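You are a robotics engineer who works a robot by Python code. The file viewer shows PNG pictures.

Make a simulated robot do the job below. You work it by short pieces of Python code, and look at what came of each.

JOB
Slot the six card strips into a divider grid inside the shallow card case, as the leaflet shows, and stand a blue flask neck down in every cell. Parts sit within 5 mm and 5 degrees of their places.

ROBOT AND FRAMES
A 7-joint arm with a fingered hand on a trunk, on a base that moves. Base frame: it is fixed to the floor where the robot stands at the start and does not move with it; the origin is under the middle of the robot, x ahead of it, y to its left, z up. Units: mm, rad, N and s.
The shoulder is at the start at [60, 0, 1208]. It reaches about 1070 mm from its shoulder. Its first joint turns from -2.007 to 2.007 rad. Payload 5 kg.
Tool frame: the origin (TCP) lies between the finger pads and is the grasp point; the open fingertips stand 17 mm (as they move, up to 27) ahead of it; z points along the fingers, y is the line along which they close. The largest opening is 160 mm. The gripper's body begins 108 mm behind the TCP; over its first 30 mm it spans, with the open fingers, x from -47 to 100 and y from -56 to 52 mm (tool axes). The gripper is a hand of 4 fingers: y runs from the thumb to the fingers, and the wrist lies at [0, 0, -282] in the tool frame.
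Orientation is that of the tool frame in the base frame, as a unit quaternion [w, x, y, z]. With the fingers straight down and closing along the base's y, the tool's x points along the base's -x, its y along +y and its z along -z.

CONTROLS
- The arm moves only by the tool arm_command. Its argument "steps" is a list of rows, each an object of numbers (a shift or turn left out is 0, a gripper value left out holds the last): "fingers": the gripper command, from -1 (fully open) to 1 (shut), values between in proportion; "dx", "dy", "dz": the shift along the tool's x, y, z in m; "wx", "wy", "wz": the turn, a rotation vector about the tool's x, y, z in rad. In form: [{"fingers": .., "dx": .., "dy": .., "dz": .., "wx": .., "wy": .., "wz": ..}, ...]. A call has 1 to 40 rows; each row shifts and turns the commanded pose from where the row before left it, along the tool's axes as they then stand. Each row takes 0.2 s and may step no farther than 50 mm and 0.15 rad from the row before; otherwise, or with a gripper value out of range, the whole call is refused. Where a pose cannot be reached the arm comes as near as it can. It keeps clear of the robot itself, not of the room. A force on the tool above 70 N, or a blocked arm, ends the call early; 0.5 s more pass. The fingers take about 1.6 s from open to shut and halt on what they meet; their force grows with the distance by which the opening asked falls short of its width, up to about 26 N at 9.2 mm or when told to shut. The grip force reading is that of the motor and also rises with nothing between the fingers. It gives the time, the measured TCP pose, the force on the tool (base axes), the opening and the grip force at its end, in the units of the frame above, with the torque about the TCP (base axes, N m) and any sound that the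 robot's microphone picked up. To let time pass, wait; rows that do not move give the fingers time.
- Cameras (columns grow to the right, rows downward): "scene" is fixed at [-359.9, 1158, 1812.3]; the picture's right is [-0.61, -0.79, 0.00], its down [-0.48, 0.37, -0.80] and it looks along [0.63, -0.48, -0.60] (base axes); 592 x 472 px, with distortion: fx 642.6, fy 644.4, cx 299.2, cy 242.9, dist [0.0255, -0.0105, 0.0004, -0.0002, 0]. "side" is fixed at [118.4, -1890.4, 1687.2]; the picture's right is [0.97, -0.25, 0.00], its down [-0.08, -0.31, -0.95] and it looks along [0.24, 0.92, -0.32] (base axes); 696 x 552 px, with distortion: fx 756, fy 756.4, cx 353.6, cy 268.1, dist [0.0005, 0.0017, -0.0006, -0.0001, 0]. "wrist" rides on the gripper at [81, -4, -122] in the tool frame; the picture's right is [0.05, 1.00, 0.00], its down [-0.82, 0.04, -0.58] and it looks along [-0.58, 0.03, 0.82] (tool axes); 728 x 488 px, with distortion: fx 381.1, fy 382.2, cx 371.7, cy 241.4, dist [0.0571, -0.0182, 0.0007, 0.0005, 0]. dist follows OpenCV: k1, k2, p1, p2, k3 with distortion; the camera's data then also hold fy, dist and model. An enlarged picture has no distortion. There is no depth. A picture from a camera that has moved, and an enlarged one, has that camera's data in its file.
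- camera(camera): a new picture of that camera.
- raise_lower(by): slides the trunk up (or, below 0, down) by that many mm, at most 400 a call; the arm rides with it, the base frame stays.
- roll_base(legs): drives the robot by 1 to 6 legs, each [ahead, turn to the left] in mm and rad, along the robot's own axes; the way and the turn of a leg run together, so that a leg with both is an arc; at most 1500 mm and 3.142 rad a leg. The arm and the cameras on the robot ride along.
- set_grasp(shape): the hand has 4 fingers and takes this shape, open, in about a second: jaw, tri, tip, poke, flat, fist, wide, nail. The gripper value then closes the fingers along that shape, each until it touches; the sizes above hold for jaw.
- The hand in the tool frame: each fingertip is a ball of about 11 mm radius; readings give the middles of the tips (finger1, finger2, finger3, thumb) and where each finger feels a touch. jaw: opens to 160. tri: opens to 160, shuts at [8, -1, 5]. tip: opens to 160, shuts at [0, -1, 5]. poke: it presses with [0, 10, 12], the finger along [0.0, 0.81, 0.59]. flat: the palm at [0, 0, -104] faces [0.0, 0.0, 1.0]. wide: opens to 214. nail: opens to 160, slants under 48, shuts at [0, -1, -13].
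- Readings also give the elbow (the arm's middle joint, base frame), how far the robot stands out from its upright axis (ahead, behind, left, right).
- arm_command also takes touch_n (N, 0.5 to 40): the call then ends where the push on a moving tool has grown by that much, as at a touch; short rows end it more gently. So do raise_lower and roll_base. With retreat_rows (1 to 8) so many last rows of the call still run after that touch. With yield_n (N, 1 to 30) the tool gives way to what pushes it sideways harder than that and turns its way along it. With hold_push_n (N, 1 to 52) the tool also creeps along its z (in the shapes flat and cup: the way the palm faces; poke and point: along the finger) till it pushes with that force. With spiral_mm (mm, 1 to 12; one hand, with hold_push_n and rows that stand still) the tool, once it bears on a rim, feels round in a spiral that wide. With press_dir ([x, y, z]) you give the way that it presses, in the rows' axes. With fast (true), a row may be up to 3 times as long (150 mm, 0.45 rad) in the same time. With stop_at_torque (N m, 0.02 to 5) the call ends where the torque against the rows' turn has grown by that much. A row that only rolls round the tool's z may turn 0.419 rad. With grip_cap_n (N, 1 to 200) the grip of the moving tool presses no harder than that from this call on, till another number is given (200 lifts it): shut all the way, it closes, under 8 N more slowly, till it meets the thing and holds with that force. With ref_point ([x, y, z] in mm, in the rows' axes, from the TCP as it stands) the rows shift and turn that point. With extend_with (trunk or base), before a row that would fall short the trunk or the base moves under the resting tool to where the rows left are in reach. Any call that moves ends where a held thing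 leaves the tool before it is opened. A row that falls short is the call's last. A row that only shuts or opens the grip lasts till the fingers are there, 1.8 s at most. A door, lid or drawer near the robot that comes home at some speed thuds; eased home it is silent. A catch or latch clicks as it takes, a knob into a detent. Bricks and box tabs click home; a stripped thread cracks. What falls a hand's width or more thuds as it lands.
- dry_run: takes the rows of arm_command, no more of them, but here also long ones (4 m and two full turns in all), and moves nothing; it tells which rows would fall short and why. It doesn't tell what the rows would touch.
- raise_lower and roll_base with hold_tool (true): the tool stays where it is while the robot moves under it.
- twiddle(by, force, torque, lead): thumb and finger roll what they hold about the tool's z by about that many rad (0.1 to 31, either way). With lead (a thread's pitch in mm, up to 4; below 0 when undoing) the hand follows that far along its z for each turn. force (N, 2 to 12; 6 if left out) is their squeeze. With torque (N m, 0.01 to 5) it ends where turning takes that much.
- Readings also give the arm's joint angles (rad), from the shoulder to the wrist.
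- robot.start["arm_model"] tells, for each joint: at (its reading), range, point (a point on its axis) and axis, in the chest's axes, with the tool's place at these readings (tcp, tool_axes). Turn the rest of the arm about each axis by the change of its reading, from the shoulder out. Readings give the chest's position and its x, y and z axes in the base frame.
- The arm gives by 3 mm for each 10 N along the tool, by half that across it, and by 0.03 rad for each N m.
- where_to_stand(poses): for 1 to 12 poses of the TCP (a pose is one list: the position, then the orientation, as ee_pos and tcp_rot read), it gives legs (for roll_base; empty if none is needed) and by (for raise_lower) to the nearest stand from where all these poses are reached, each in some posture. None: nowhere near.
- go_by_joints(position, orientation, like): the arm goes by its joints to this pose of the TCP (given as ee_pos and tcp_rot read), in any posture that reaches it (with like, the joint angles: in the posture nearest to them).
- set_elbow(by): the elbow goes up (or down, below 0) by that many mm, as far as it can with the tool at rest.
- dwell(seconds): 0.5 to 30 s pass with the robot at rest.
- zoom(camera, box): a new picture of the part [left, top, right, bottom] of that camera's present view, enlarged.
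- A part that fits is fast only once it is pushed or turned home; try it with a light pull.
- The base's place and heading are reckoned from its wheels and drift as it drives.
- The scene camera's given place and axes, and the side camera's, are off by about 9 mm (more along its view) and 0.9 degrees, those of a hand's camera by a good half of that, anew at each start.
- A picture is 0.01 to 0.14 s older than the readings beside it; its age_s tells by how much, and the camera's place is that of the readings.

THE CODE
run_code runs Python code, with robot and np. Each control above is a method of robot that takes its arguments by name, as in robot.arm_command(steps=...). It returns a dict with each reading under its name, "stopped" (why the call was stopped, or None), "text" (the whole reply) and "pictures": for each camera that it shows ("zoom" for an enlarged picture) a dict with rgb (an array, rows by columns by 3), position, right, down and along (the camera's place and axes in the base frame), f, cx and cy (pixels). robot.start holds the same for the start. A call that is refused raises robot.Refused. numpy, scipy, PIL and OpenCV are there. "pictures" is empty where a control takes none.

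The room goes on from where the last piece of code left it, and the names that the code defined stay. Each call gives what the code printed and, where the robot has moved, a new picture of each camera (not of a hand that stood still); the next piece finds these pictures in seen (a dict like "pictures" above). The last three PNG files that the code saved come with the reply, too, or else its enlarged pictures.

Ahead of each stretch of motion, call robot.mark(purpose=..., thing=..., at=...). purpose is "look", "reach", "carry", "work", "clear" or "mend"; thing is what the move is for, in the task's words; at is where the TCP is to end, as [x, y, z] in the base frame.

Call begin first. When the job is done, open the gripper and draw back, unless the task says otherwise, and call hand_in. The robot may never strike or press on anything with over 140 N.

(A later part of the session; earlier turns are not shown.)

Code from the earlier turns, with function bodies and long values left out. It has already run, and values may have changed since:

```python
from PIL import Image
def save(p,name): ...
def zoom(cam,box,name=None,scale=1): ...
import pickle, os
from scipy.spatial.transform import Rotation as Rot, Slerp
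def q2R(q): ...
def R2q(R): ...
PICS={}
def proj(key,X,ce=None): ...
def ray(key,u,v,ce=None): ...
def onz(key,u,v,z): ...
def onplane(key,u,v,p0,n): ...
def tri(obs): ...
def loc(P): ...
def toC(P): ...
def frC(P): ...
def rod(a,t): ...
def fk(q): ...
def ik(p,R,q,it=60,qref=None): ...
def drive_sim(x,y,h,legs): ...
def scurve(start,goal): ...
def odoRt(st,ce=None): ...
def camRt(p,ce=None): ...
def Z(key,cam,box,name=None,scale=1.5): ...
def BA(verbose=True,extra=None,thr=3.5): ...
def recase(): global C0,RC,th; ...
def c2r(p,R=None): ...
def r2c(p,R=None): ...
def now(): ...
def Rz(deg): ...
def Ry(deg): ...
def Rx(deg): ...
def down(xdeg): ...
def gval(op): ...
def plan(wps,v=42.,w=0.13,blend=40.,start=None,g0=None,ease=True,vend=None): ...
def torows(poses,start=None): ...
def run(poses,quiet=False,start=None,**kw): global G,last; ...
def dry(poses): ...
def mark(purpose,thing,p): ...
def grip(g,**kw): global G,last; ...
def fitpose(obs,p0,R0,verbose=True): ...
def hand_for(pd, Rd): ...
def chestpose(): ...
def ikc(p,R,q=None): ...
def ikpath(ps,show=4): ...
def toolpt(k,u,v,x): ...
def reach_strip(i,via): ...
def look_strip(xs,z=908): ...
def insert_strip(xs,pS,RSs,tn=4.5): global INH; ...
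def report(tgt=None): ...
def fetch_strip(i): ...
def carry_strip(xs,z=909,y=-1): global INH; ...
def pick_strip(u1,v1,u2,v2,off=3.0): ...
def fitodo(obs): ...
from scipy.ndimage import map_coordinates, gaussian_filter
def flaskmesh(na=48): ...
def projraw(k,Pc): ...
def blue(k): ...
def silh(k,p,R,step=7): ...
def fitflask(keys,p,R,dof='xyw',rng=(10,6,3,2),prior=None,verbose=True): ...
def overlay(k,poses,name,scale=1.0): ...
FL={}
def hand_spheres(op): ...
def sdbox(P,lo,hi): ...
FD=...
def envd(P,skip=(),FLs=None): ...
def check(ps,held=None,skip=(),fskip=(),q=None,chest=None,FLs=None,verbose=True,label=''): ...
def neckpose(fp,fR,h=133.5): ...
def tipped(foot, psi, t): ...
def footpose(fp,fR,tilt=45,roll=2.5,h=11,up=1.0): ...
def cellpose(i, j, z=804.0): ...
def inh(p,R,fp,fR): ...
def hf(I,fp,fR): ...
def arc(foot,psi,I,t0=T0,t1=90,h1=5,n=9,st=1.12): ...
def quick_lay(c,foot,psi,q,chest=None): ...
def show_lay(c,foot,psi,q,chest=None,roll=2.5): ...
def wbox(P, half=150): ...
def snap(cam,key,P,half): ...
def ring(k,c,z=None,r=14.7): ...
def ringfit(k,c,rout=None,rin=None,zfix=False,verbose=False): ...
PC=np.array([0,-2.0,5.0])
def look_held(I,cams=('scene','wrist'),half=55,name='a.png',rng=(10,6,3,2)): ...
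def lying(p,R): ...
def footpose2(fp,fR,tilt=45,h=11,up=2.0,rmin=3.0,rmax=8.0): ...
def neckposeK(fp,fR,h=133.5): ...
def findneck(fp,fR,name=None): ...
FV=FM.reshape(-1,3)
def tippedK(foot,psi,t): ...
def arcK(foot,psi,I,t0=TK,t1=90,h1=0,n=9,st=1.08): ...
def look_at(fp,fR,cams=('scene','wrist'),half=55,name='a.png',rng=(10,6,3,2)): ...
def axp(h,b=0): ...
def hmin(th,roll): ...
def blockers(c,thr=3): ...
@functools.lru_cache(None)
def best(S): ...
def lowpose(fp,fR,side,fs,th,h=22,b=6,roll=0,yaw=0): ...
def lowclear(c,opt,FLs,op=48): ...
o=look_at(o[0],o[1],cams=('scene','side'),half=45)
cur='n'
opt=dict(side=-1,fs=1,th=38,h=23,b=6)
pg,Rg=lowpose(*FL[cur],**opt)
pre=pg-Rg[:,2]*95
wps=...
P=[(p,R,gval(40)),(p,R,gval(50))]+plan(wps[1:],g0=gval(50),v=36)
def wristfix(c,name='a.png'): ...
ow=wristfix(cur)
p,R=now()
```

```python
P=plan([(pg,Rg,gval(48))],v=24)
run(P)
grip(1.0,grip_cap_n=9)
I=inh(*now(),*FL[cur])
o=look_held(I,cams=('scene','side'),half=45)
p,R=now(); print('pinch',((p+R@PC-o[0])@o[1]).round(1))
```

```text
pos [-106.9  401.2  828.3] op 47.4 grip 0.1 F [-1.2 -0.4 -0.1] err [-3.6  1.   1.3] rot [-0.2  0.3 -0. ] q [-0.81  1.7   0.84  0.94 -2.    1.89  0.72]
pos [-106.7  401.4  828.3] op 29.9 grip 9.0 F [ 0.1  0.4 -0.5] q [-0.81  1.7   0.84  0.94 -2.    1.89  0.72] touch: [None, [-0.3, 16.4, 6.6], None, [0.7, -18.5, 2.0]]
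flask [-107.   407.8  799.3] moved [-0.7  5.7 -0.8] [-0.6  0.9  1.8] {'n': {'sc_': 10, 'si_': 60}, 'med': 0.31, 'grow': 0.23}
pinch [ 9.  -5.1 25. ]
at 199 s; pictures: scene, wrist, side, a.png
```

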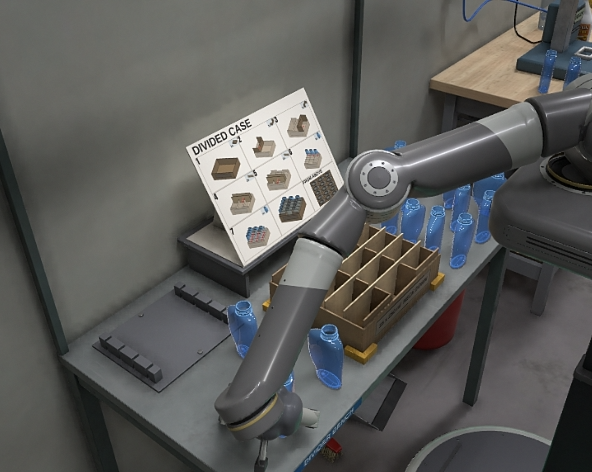

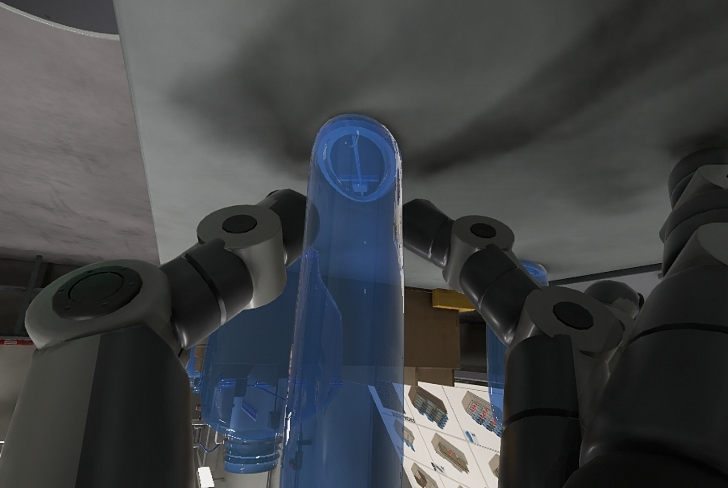

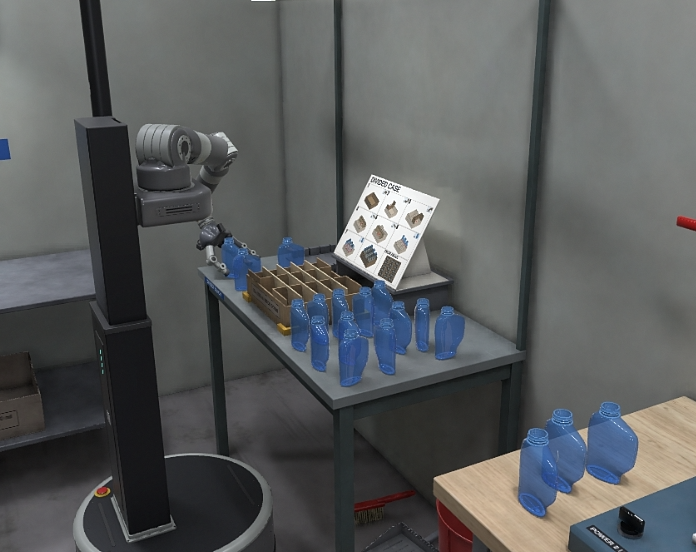

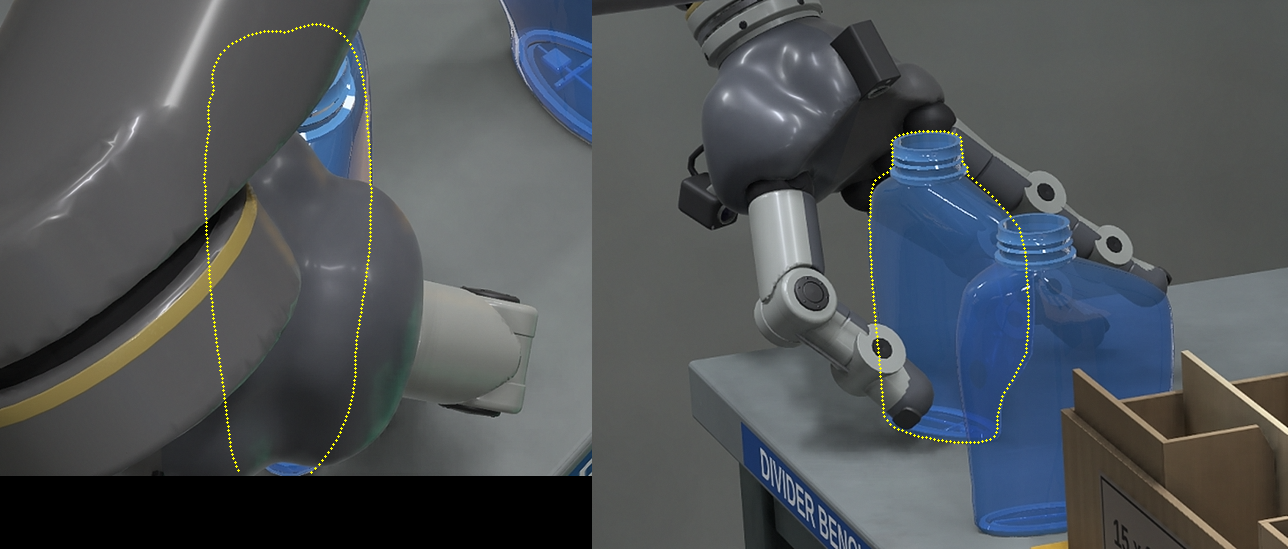

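```python
p,R=now()
Rv=down(114)
w1=(p+[0,0,60],R,1.0,40); w2=(np.array([-70,350,1040.]),down(135),1.0,60); w3=(np.array([-10,270,1090.]),down(180),1.0)
P=plan([w1,w2,w3],v=36,w=0.13)
check(P,held=I+(36,),skip=(cur,))
mark('carry','blue flask',cellpose(0,2)[0]+[0,0,-18])
run(P,grip_cap_n=9)
o=look_held(I,cams=('scene','side'),half=50,rng=(14,8,4,2))
p,R=now(); print('pinch',((p+R@PC-o[0])@o[1]).round(1),'axis in tool',(R.T@o[1][:,2]).round(2))
```

```text
n 15 ikerr 0.000 margin 0.68 j4 q [ 0.24  1.2   1.33  1.88 -1.7   1.48 -0.45] [(12.1, 'flask', 'table', 0), (17.2, 'hand', 'table', 0)]
pos [  -7.1  268.1 1087. ] op 29.5 grip 9.4 F [-0.4 -0.6  0.1] err [ 2.9 -1.9 -3. ] rot [-0.  -0.1 -0.2] q [ 0.24  1.2   1.33  1.88 -1.7   1.48 -0.45] touch: [None, [-0.4, 16.5, 5.2], None, [0.5, -17.8, 3.0]]
flask [ -27.3  265.9 1069.8] moved [-2.5 -3.   4.7] [0.9 0.8 2.7] {'n': {'sc_': 51, 'si_': 78}, 'med': 0.23, 'grow': -0.48}
pinch [ 8.  -0.4 22.2] axis in tool [-0.63  0.01 -0.78]
at 203 s; pictures: scene, wrist, side, a.png
```

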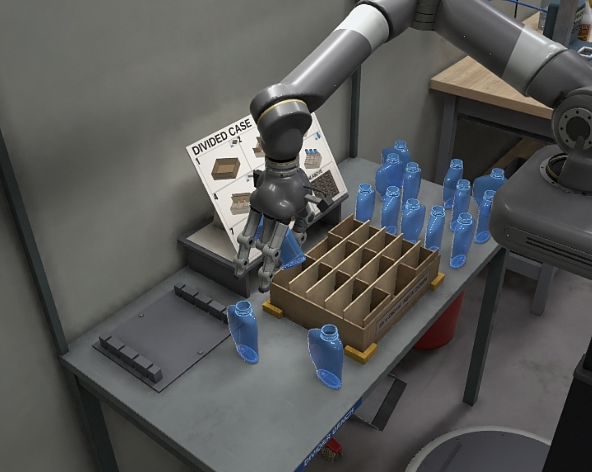

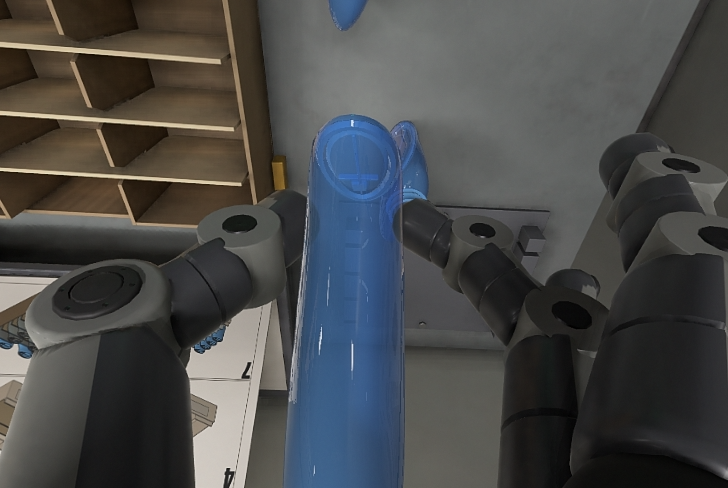

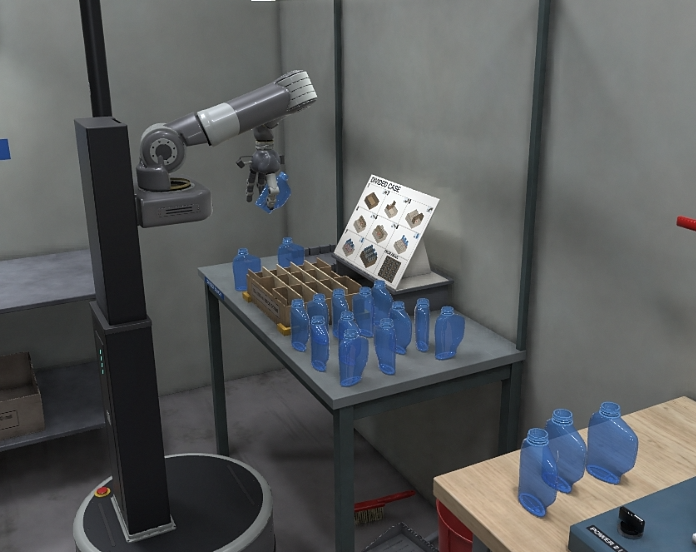

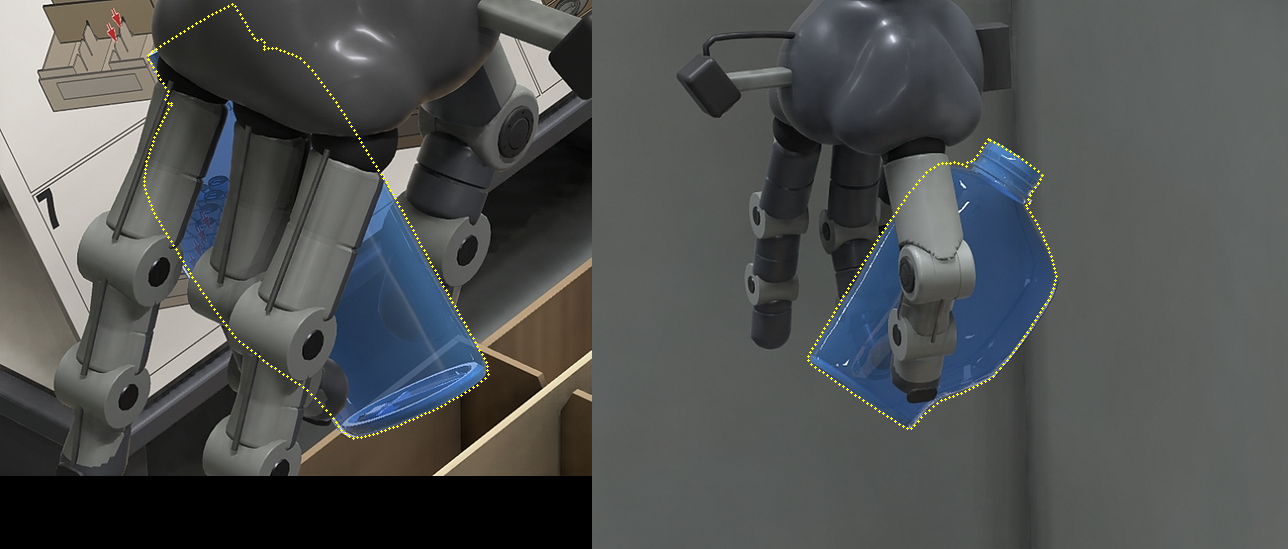

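```python
cell=(0,2); cp,cR=cellpose(*cell)
Rf=down(270); over=cp+cR@[6,0,22]-Rf@PC; over[2]=1060
P=plan([(np.array([50,180,1088.]),down(225),1.0,60),(over,Rf,1.0)],v=30,w=0.13)
check(P,skip=(cur,))
run(P,grip_cap_n=3)
def guess_hang(phi,b=7,h=22,fs=1):
    # flask rotated in the hand: phi = angle of the neck from tool +z toward tool -x (fs=1)
    Rin=Ry(-phi)@(np.eye(3) if fs==1 else Rz(180)); return PC-Rin@[b,0,h],Rin
def scan_hang(cams=('scene','side'),half=50,fs=1,name='a.png',phis=range(-60,150,6)):
    p,R=now(); keys=[]
    for c in cams: snap(c,c[:2]+'_',p+R@[0,0,40],half); keys.append(c[:2]+'_')
    B={k:blue(k) for k in keys}; sc=[]
    for phi in phis:
        I=guess_hang(phi,fs=fs); X=p+(I[0]+FD[::5]@I[1].T)@R.T
        sc.append(sum(map_coordinates(B[k],projraw(k,X).T[::-1],order=1,mode='nearest').mean() for k in keys))
    phi=list(phis)[int(np.argmax(sc))]
    o=look_held(guess_hang(phi,fs=fs),cams=cams,half=half,name=name,rng=(12,7,4,2))
    I=inh(p,R,o[0],o[1]); a=I[1][:,2]; 
    print('guess',phi,'phi %.1f out-of-plane %.1f yaw %.1f'%(np.degrees(np.arctan2(-a[0],a[2])),np.degrees(np.arcsin(a[1])),np.degrees(np.arcsin(I[1][1,0]))),'pinch',((p+R@PC-o[0])@o[1]).round(1))
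    return I,o
I,o=scan_hang()
```

```text
n 15 ikerr 0.000 margin 0.63 j7 q [ 0.53  1.19  1.22  1.81 -1.65  1.38 -2.37] []
pos [  96.4  113.7 1060.9] op 30.2 grip 2.6 F [-0.4  2.3 -0.1] err [-0.6  0.8  0.9] rot [0.1 0.4 0.1] q [ 0.53  1.2   1.23  1.81 -1.65  1.38 -2.38] touch: [None, [-0.5, 17.2, 6.1], None, [1.3, -17.9, 2.7]]
flask [ 101.    91.6 1038.2] moved [ 2.7 -2.1 -5.9] [ 2.8 -2.3 -2.6] {'n': {'sc_': 81, 'si_': 53}, 'med': 0.32, 'grow': -0.06}
guess 138 phi 140.8 out-of-plane 0.0 yaw -3.4 pinch [ 5.8  3.1 27.6]
at 206 s; pictures: scene, wrist, side, a.png
```

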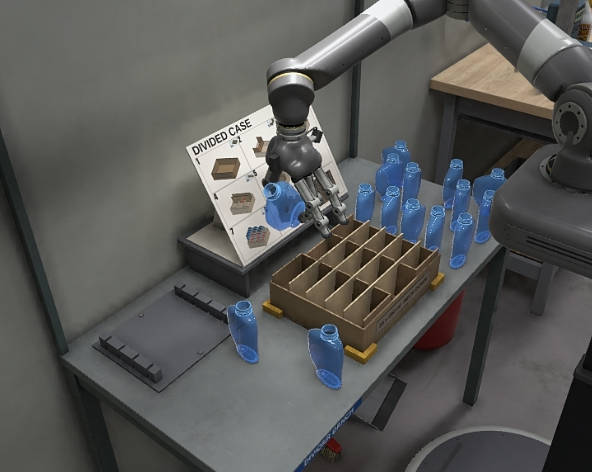

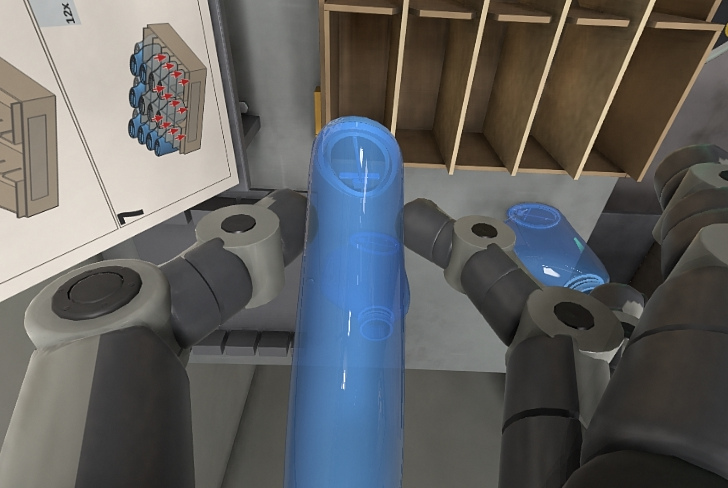

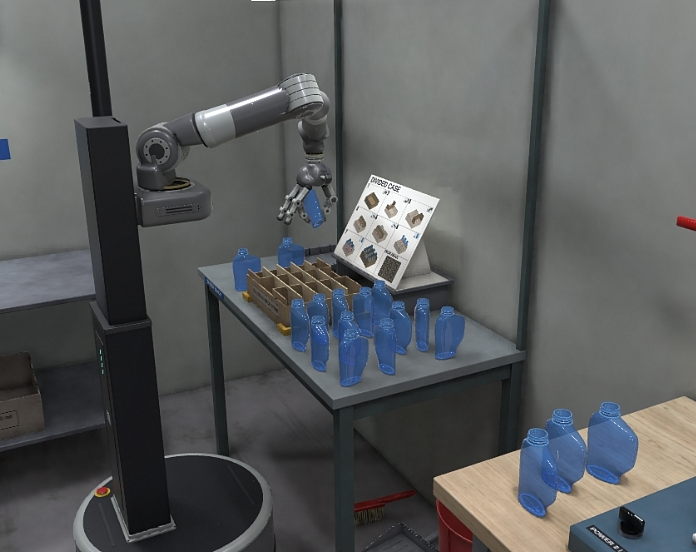

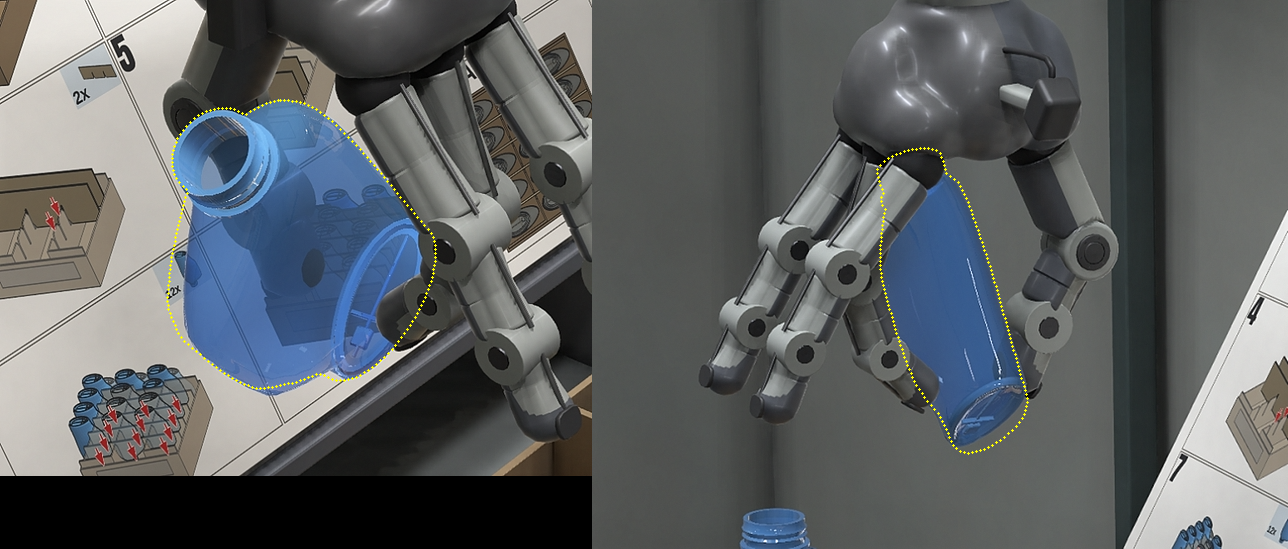

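```python
last=robot.arm_command(steps=[dict(fingers=1.0)]*3,grip_cap_n=1.5); report()
I,o=scan_hang()
```

```text
pos [  96.2  114.1 1060.9] op 29.5 grip 1.4 F [ 0.3 -0.1  0.4] q [ 0.53  1.2   1.23  1.81 -1.65  1.38 -2.38] touch: [None, [0.1, 15.8, 5.9], None, [1.3, -18.1, 2.5]]
flask [  99.6   94.2 1042.7] moved [ 1.5 -0.  -1.4] [0.5 2.3 3.4] {'n': {'sc_': 104, 'si_': 50}, 'med': 0.55, 'grow': 0.09}
guess 138 phi 138.5 out-of-plane 0.6 yaw 4.1 pinch [ 6.3  0.8 23.1]
at 207 s; pictures: scene, wrist, side, a.png
```

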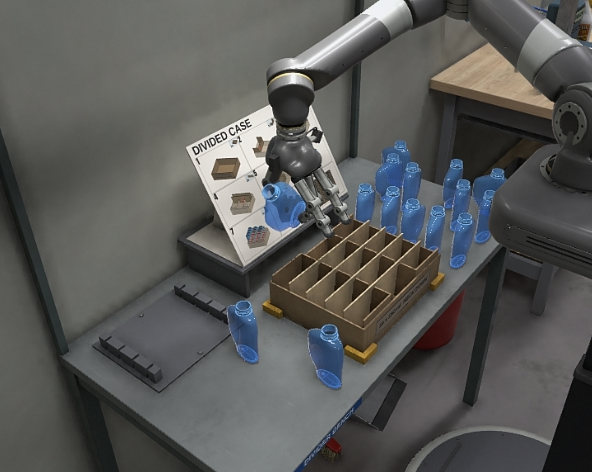

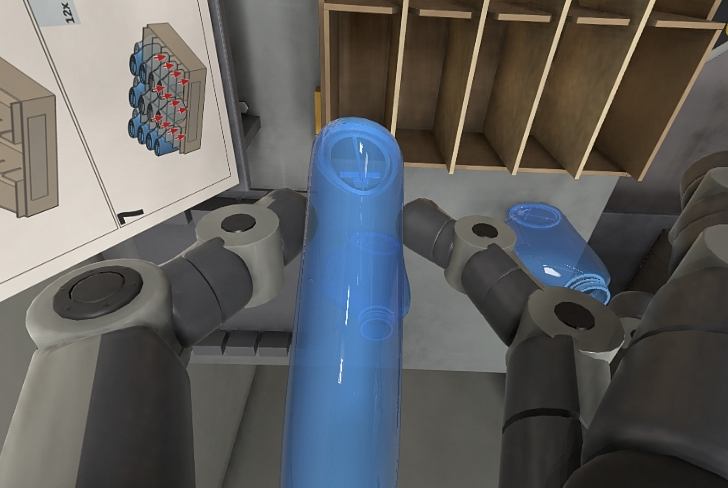

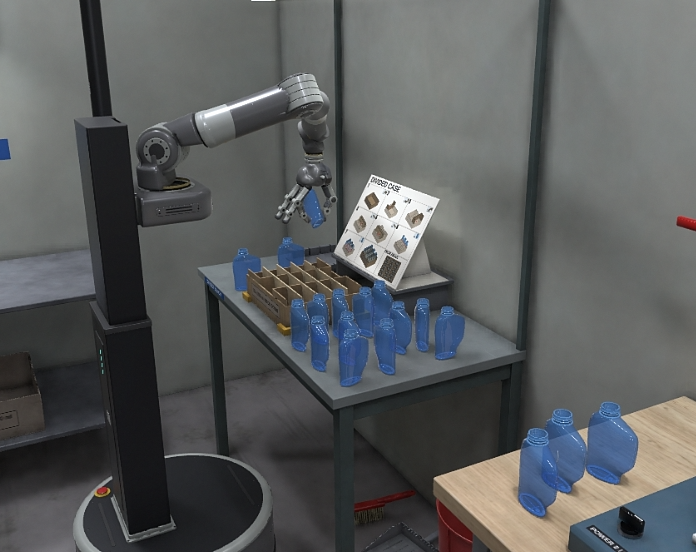

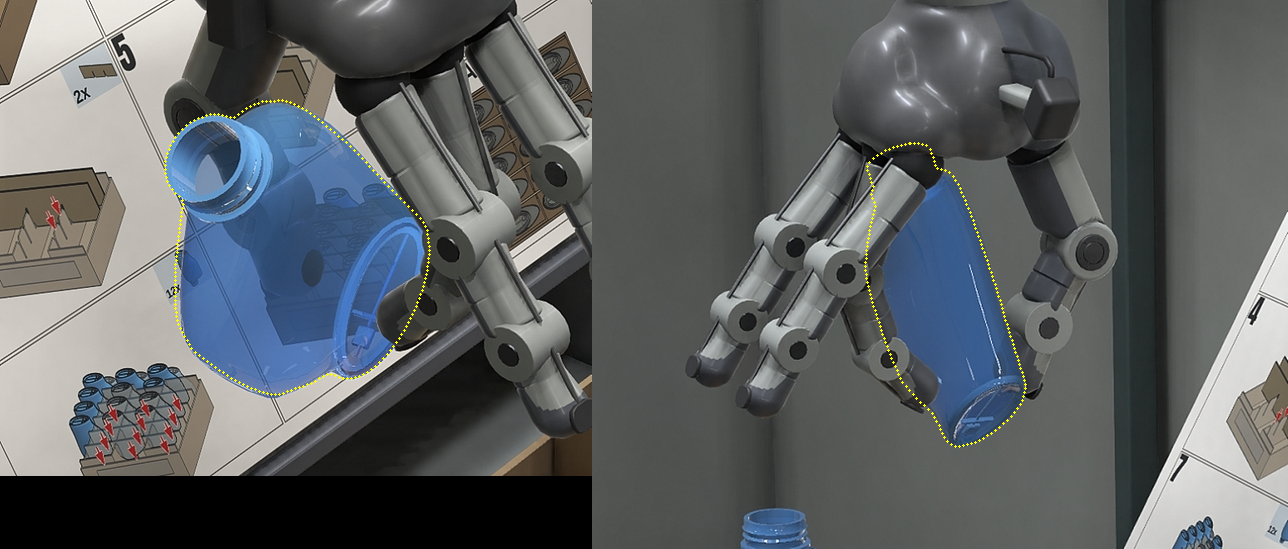

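```python
print(last['fingertips'])
last=robot.arm_command(steps=[dict(fingers=1.0)]*4,grip_cap_n=1.0); report(); print(last['fingertips'])
I,o=scan_hang()
```

```text
[[30.0, 116.3, -8.1], [0.4, 25.8, 6.1], [-30.3, 116.1, -8.7], [0.4, -28.5, 4.5]]
pos [  96.2  114.1 1060.9] op 29.2 grip 1.4 F [-0.3  0.2  0.7] q [ 0.53  1.2   1.23  1.81 -1.65  1.38 -2.38] touch: [None, [-0.2, 15.7, 6.7], None, [0.3, -18.3, 5.4]]
[[29.4, 119.9, -10.9], [0.0, 24.7, 7.0], [-29.9, 117.8, -9.2], [0.4, -28.5, 4.5]]
flask [  99.   135.4 1061.2] moved [ 0.7 -0.6 -2. ] [-0.1 -2.6 -2.7] {'n': {'sc_': 61, 'si_': 84}, 'med': 0.26, 'grow': -0.1}
guess -54 phi -54.0 out-of-plane 0.7 yaw 3.7 pinch [ 8.2 -0.1 20.3]
at 209 s; pictures: scene, wrist, side, a.png
```

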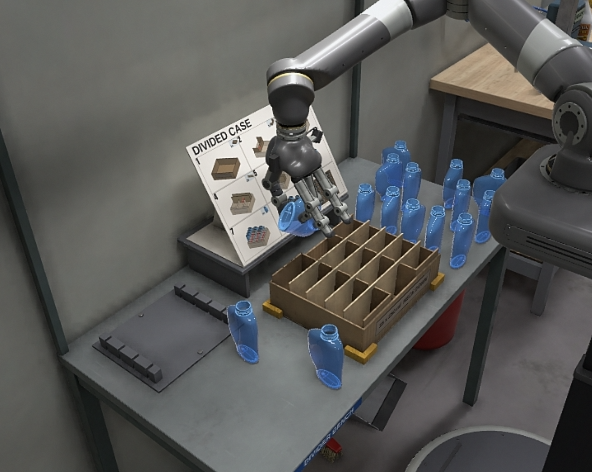

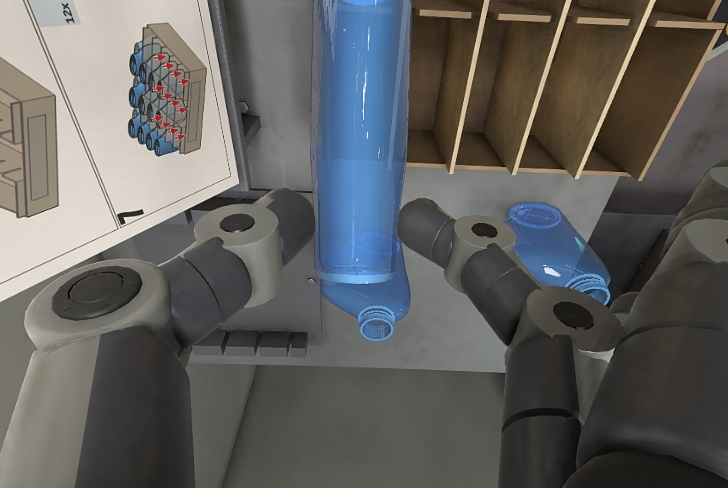

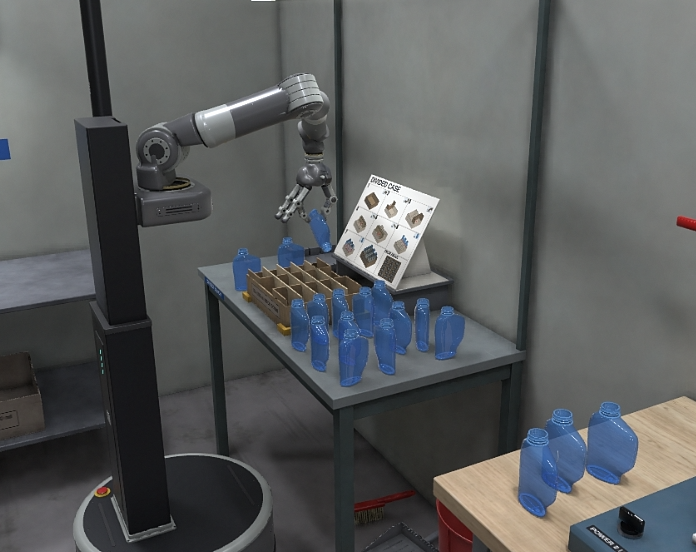

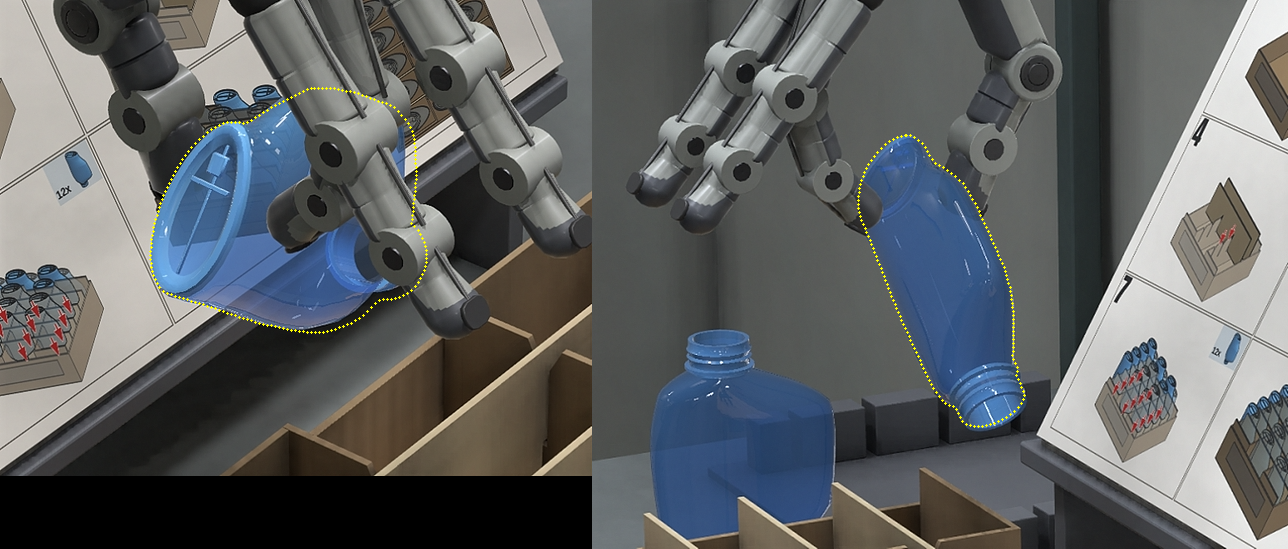

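```python
last=robot.arm_command(steps=[dict(fingers=1.0)]*3,grip_cap_n=1.0); report(); print(last['fingertips'])
I,o=scan_hang(name=None,phis=range(-90,90,6))
Image.fromarray(PICS['si_']['rgb']).resize((348,276)).save('a.png')
```

```text
pos [  96.2  114.1 1061. ] op 18.8 grip 0.1 F [-0.1  0.2  0.1] q [ 0.53  1.2   1.23  1.81 -1.65  1.38 -2.38] STOPPED: stopped in row 3: the held thing left the tool; the commanded pose is now the measured one heard: thud
[[29.8, 124.3, -14.4], [-0.5, 19.3, 6.1], [-30.1, 122.3, -12.3], [0.4, -23.4, 3.3]]
flask [-226.   469.4 1399.5] moved [-324.4  353.1  320.5] [ 28.4  83.4 -56.2] {'n': {'sc_': 18}, 'med': 0.11, 'grow': -0.01}
guess 12 phi 79.4 out-of-plane 24.2 yaw 63.9 pinch [-247.  -363.1 -395.6]
at 210 s; pictures: scene, wrist, side, a.png
```

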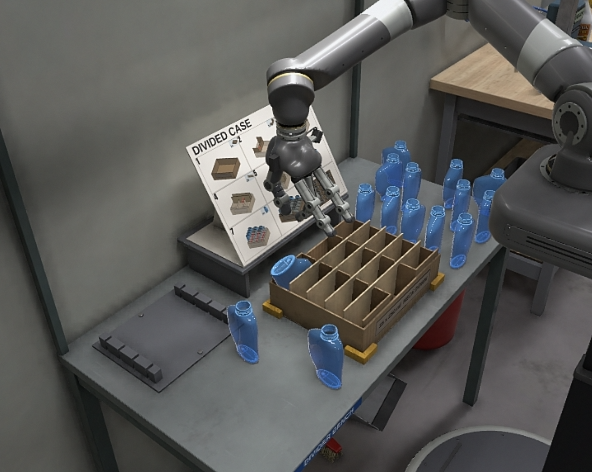

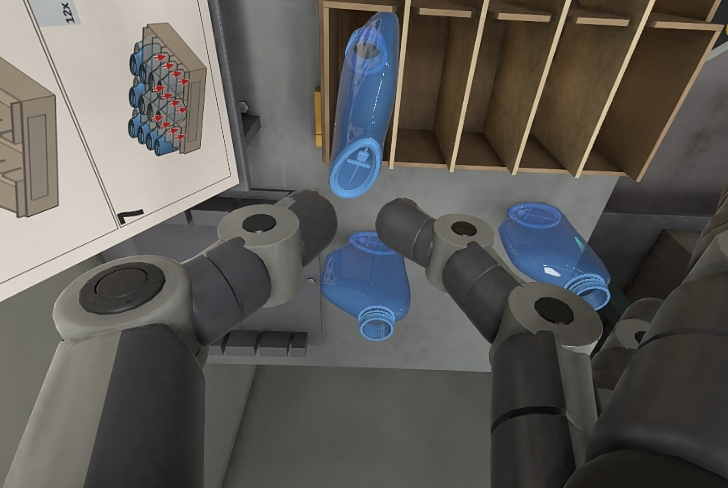

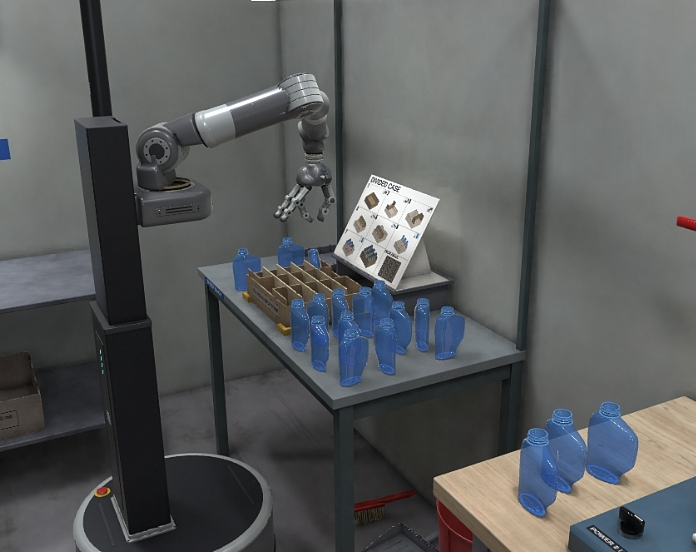

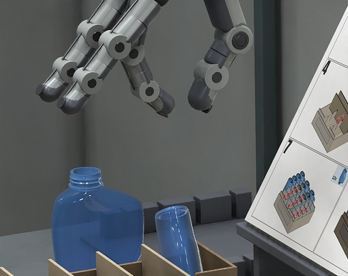

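```python
p,R=now()
for c in ('scene','side'): snap(c,c[:2]+'_',np.array([100,130,900.]),40)
snap('wrist','wr_',p,0)
Bm={k:blue(k) for k in ('sc_','si_','wr_')}
best_=[]
for t in range(30,75,8):
  for yw in (-10,0,10):
    for y in range(140,200,10):
        for z in range(900,960,10):
            Rr=Rx(-t)@Rz(yw)@cellpose(0,2)[1] if False else Rx(-t)@Rz(yw)@cellpose(0,2)[1]
            pp=np.array([97,y,z]); X=pp+FD[::15]@Rr.T; X=X[X[:,2]>895] if (X[:,2]>895).sum()>5 else X
            s=sum(map_coordinates(Bm[k],projraw(k,X).T[::-1],order=1,mode='nearest').mean() for k in Bm); best_.append((s,t,yw,y,z))
best_.sort(reverse=True); print(best_[:5])
ims=[PICS[k]['rgb'] for k in ('sc_','si_')]; H=max(i.shape[0] for i in ims)
Image.fromarray(np.concatenate([np.pad(i,((0,H-i.shape[0]),(0,0),(0,0))) for i in ims],1)).save('a.png')
Z('wz','wrist',[260,0,480,220],'b.png',1.0); print(PICS['wz']['rgb'].shape)
```

```text
[(np.float64(2.7401658311261463), 30, 10, 150, 900), (np.float64(2.729933078824603), 30, 0, 150, 900), (np.float64(2.712504833103037), 46, 0, 160, 900), (np.float64(2.7101336315786058), 30, 0, 140, 910), (np.float64(2.7096237061799933), 30, 0, 160, 910)]
(485, 728, 3)
at 210 s; pictures: a.png, b.png
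```

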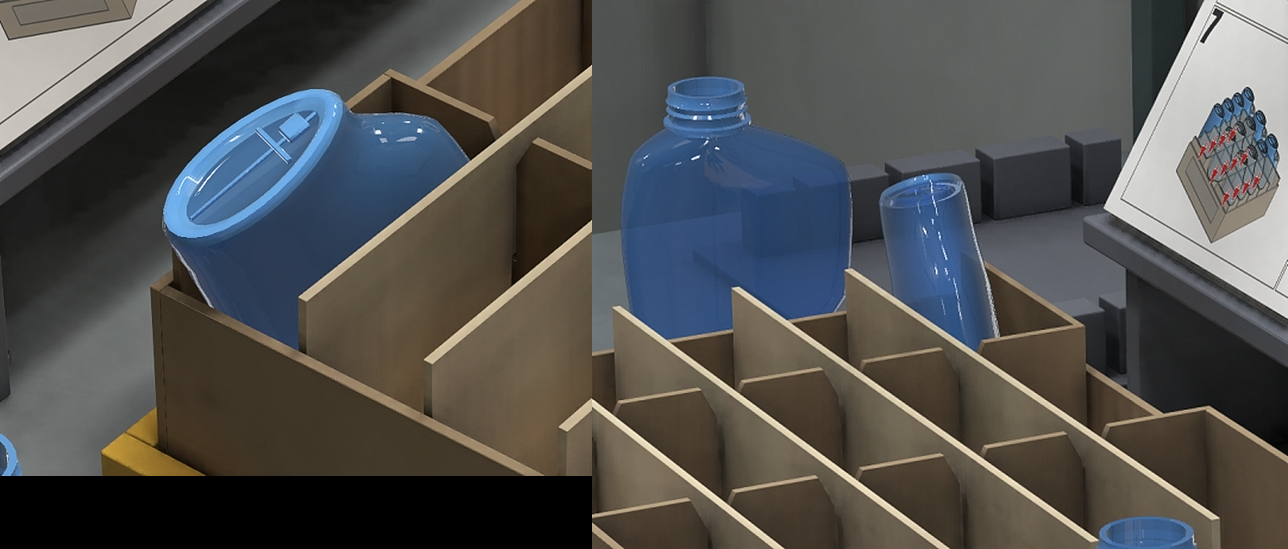

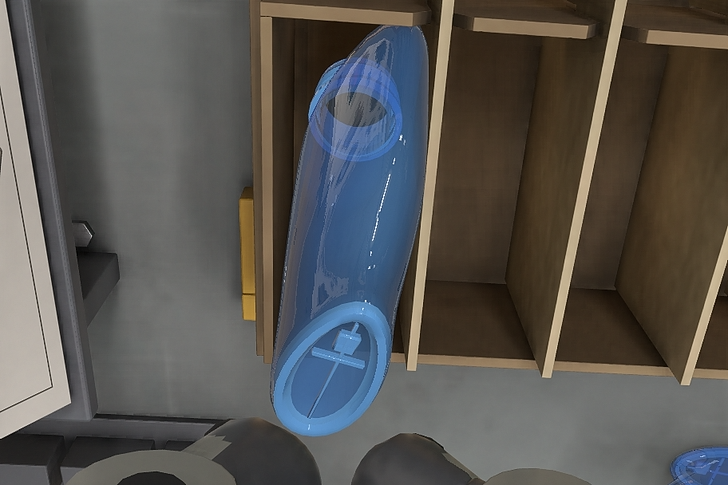

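```python
def triraw(obs):
    A=np.zeros((3,3)); b=np.zeros(3)
    for k,u,v in obs:
        s=PICS[k]['scale']; t,d=ray(k,(u+.5)*s-.5,(v+.5)*s-.5); d=d/np.linalg.norm(d); M=np.eye(3)-np.outer(d,d); A+=M; b+=M@t
    return toC(np.linalg.solve(A,b))
fc=triraw([('sc_',255,163),('si_',330,191),('wz',332,370)]); print(fc)
res=[]
for t in (24,30,36):
    for yw in (-15,0):
        Rr=Rx(-t)@Rz(yw)@cellpose(0,2)[1]
        o=fitflask(['sc_','si_','wz'],fc,Rr,dof='all',rng=(6,4,2),prior=lambda pp,RR:(pp-fc)*0.7); res.append(o)
o=max([r for r in res if r[2]],key=lambda r:sum(r[2]['n'].values()))
print(o[0],o[1].round(2))
ims=[]
for k in ('sc_','si_','wz'):
    overlay(k,[o[:2]],'tmp.png',0.75); ims.append(np.array(Image.open('tmp.png')))
H=max(i.shape[0] for i in ims); Image.fromarray(np.concatenate([np.pad(i,((0,H-i.shape[0]),(0,0),(0,0))) for i in ims],1)).save('a.png'); os.remove('tmp.png')
```

```text
[101.89 149.3  935.7 ]
flask [102.6 153.3 937.8] moved [0.7 4.  2.1] [-1.3  1.7  1.2] {'n': {'sc_': 50, 'si_': 26, 'wz': 79}, 'med': 0.44, 'grow': -1.14}
flask [102.4 153.2 938.5] moved [0.5 3.9 2.8] [ -0.8  -4.8 -12.6] {'n': {'sc_': 48, 'si_': 24, 'wz': 81}, 'med': 0.45, 'grow': -1.38}
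flask [102.5 153.2 938.1] moved [0.6 3.9 2.4] [5.  1.6 1.1] {'n': {'sc_': 51, 'si_': 25, 'wz': 79}, 'med': 0.41, 'grow': -1.19}
flask [102.4 151.5 938.5] moved [0.6 2.2 2.8] [  4.8  -3.8 -10.9] {'n': {'sc_': 53, 'si_': 24, 'wz': 77}, 'med': 0.68, 'grow': -1.16}
flask [102.6 153.2 937.8] moved [0.8 3.9 2.1] [10.8  1.8  1. ] {'n': {'sc_': 49, 'si_': 26, 'wz': 79}, 'med': 0.47, 'grow': -1.08}
flask [102.5 153.  938.1] moved [0.6 3.7 2.4] [ 10.6  -5.8 -11.8] {'n': {'sc_': 51, 'si_': 28, 'wz': 78}, 'med': 0.51, 'grow': -1.23}
[102.48 153.   938.11] [[-0.23 -0.97 -0.02]
 [-0.88  0.21 -0.43]
 [ 0.42 -0.08 -0.9 ]]
at 210 s; pictures: a.png
```

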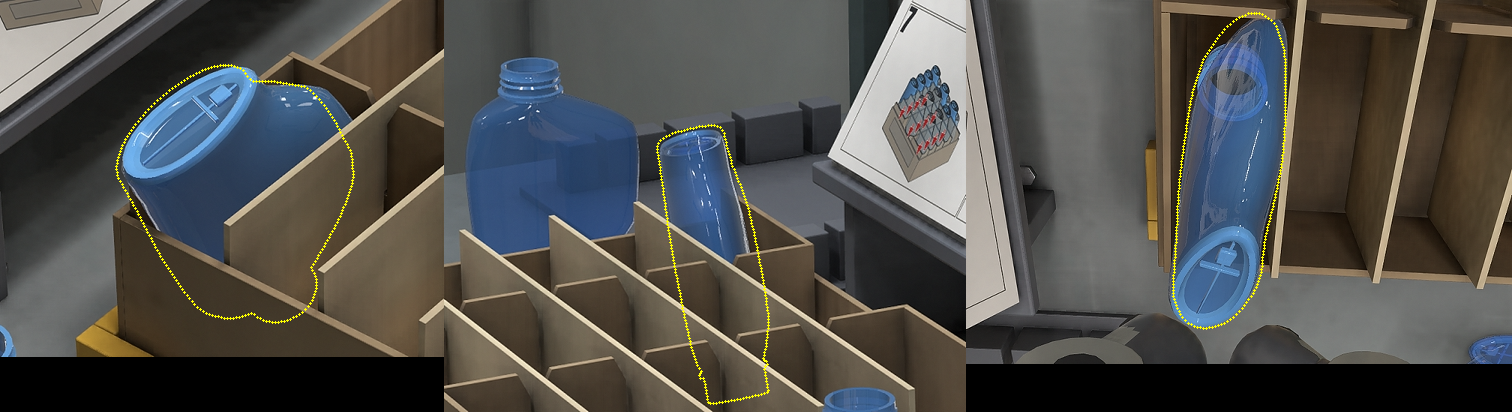

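```python
fpn,fRn=o[:2]
def cellclear(fp,fR,cell):
    cx=[99,49.7,0.3,-49.2,-99][cell[0]]; cy=[-109,-0.3,108.6][cell[1]]; X=fp+FD@fR.T; out=[]
    m=X[:,2]<904
    if not m.any(): return (99,99,99,99)
    mo=X[:,2]<885
    yl=(cy+53-X[mo if cell[1]==2 else m,1]); yr=(X[mo if cell[1]==0 else m,1]-(cy-53))
    f=lambda a: round(float(a.min()),1) if len(a) else 99
    return f(X[m,0]-(cx-23)),f(cx+23-X[m,0]),f(yr),f(yl)
print(cellclear(fpn,fRn,(0,2)), (fpn+FD@fRn.T)[:,2].min())
Ih=guess_hang(0,b=5,h=12)
pg,Rg=hf(Ih,fpn,fRn); pe,Re=hf(Ih,*cellpose(0,2)); print(pg,pe)
P1=plan([(pg-Rg[:,2]*45,Rg,gval(50),25),(pg,Rg,gval(48))],v=24,g0=gval(20)); check(P1,skip=('n',))
Rm=Rg@Rot.from_rotvec(Rot.from_matrix(Rg.T@Re).as_rotvec()*0.5).as_matrix()
P2=plan([((pg+pe)/2+[0,0,7],Rm,1.0,15),(pe+[0,0,3],Re,1.0)],start=(pg,Rg),g0=1.0,v=8,w=0.07)
for p_,R_,g in P2:
    fp_,fR_=p_+R_@Ih[0],R_@Ih[1]; print(cellclear(fp_,fR_,(0,2)),round((fp_+FD@fR_.T)[:,2].min(),1))
```

```text
(-0.1, 0.2, 5.7, -3.7) 804.6432636450841
[ 99.27 146.04 933.7 ] [ 97.  113.9 937. ]
 n 8 ikerr 0.000 margin 0.66 j7 q [ 0.01  1.36  0.87  1.44 -1.81  1.62 -2.1 ] [(10.7, 'hand', 'case', 7)]
(0.3, 0.3, 5.5, -3.4) 804.7
(1.0, 0.5, 5.2, -0.8) 804.9
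(1.7, 0.7, 4.9, -0.1) 805.5
(2.1, 0.8, 4.7, 2.1) 806.2
(2.5, 1.0, 4.5, 2.6) 806.6
(2.7, 1.3, 4.6, 4.1) 806.8
(2.9, 1.8, 4.9, 4.6) 806.7
(2.6, 2.0, 5.4, 5.3) 806.6
(2.4, 2.2, 5.8, 5.7) 806.8
(2.3, 2.3, 5.9, 5.9) 807.0
at 210 s; pictures: none, as the robot has not moved
```

```python
mark('mend','blue flask',pg)
run(P1)
snap('wrist','w',pg,0); snap('side','si_',pg,30)
ims=[PICS[k]['rgb'] for k in ('w','si_')]; H=max(i.shape[0] for i in ims)
Image.fromarray(np.concatenate([np.pad(i,((0,H-i.shape[0]),(0,0),(0,0))) for i in ims],1)).save('a.png')
```

```text
pos [ 98.6 145.9 935.1] op 47.9 grip 0.0 F [ 0.9 -0.3  0.5] err [-0.7 -0.2  1.4] rot [-0.  -0.1  0.2] q [ 0.01  1.36  0.87  1.45 -1.81  1.62 -2.09]
at 212 s; pictures: scene, wrist, side, a.png
```

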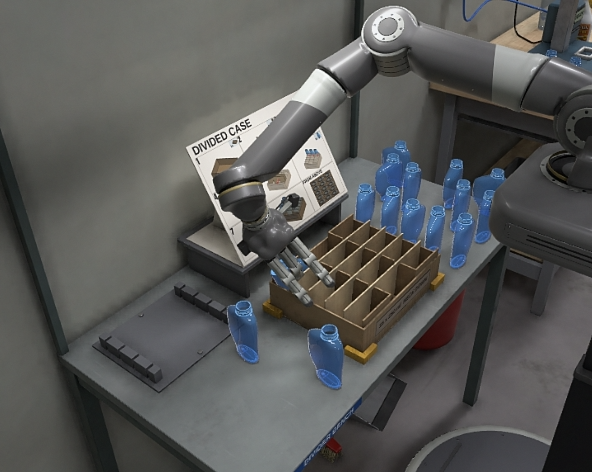

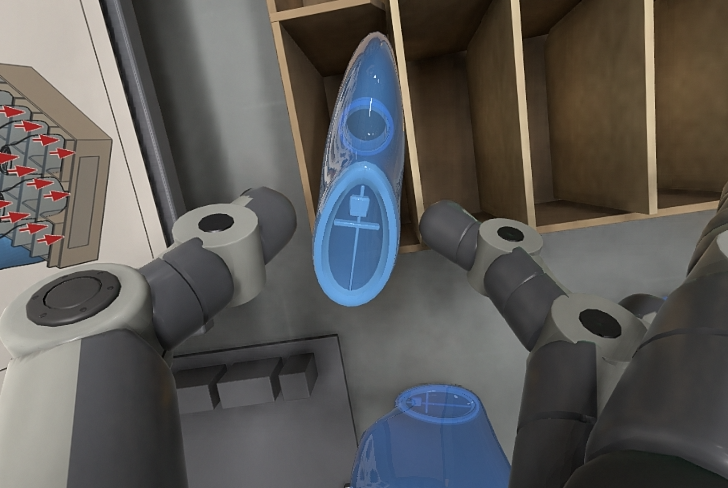

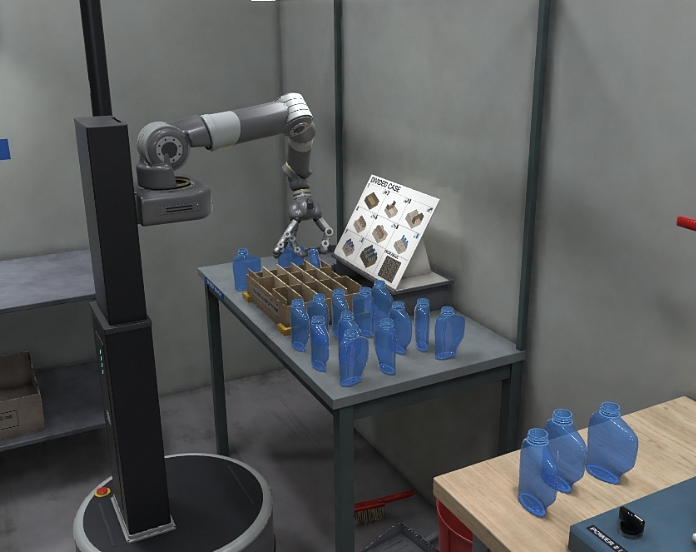

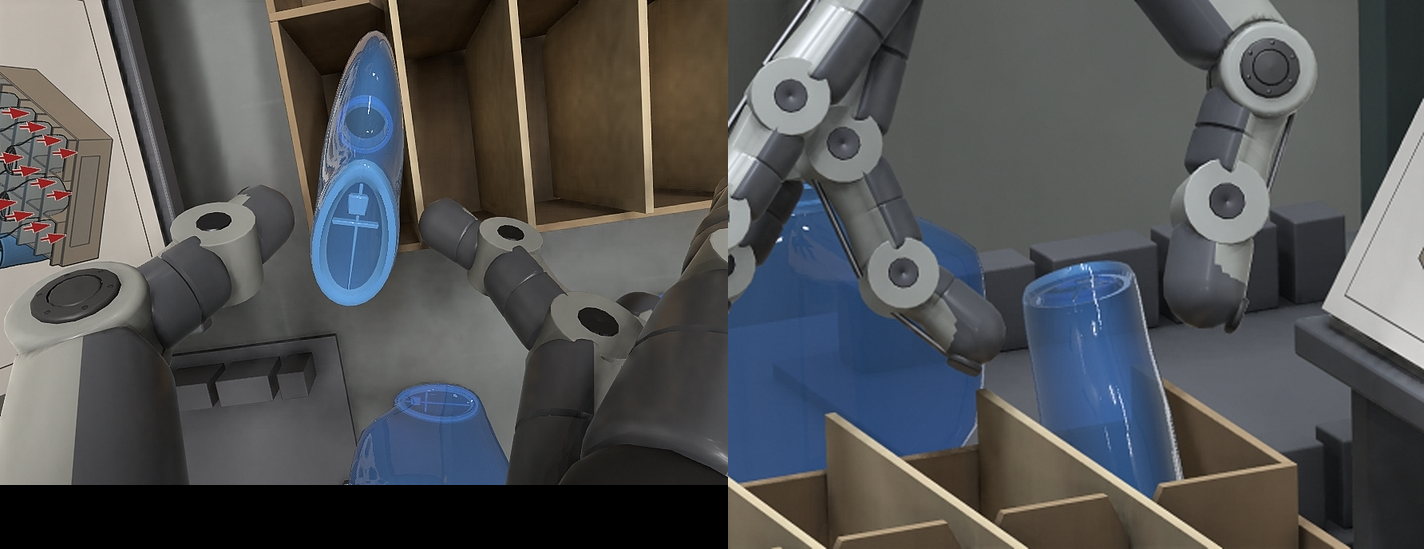

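```python
grip(1.0,grip_cap_n=6)
mark('mend','blue flask',pe)
run(P2,grip_cap_n=6)
o=look_held(Ih,cams=('scene','side'),half=35,rng=(6,4,2))
print(o[0]-cellpose(0,2)[0], np.degrees(Rot.from_matrix(o[1]@cellpose(0,2)[1].T).as_rotvec()).round(1))
ow=fitflask(['sc_','si_',snap('wrist','w',pe,0) and 'w'],o[0],o[1],dof='all',rng=(4,2))
print(ow[0]-cellpose(0,2)[0], np.degrees(Rot.from_matrix(ow[1]@cellpose(0,2)[1].T).as_rotvec()).round(1))
```

```text
pos [ 98.4 146.2 934.9] op 28.5 grip 5.9 F [ 0.3 -0.1  0.4] q [ 0.01  1.36  0.87  1.45 -1.81  1.62 -2.09] touch: [None, [0.3, 16.6, 6.5], None, [-0.8, -15.6, 6.0]]
pos [ 99.1 114.6 939.3] op 28.3 grip 5.9 F [ 0.3  0.8 -0.1] err [ 2.1  0.7 -0.7] rot [ 0.   0.2 -0. ] q [ 0.45  1.36  1.06  1.75 -1.76  1.22 -2.27] touch: [None, [-0.2, 17.7, 7.1], None, [-1.2, -15.4, 6.0]]
flask [ 99.2 117.8 947.1] moved [-1.8 -1.8  0.9] [-1.   1.4 -4.7] {'n': {'sc_': 43, 'si_': 51}, 'med': 0.3, 'grow': -1.54}
[ 0.24 -1.07  3.15] [-0.9  1.5 -4.7]
flask [ 99.5 118.9 947.8] moved [0.3 1.1 0.7] [-0.1 -0.1  1.6] {'n': {'sc_': 43, 'si_': 44, 'w': 41}, 'med': 0.37, 'grow': -1.97}
[0.49 0.02 3.83] [-1.1  1.4 -3.2]
at 216 s; pictures: scene, wrist, side, a.png
```

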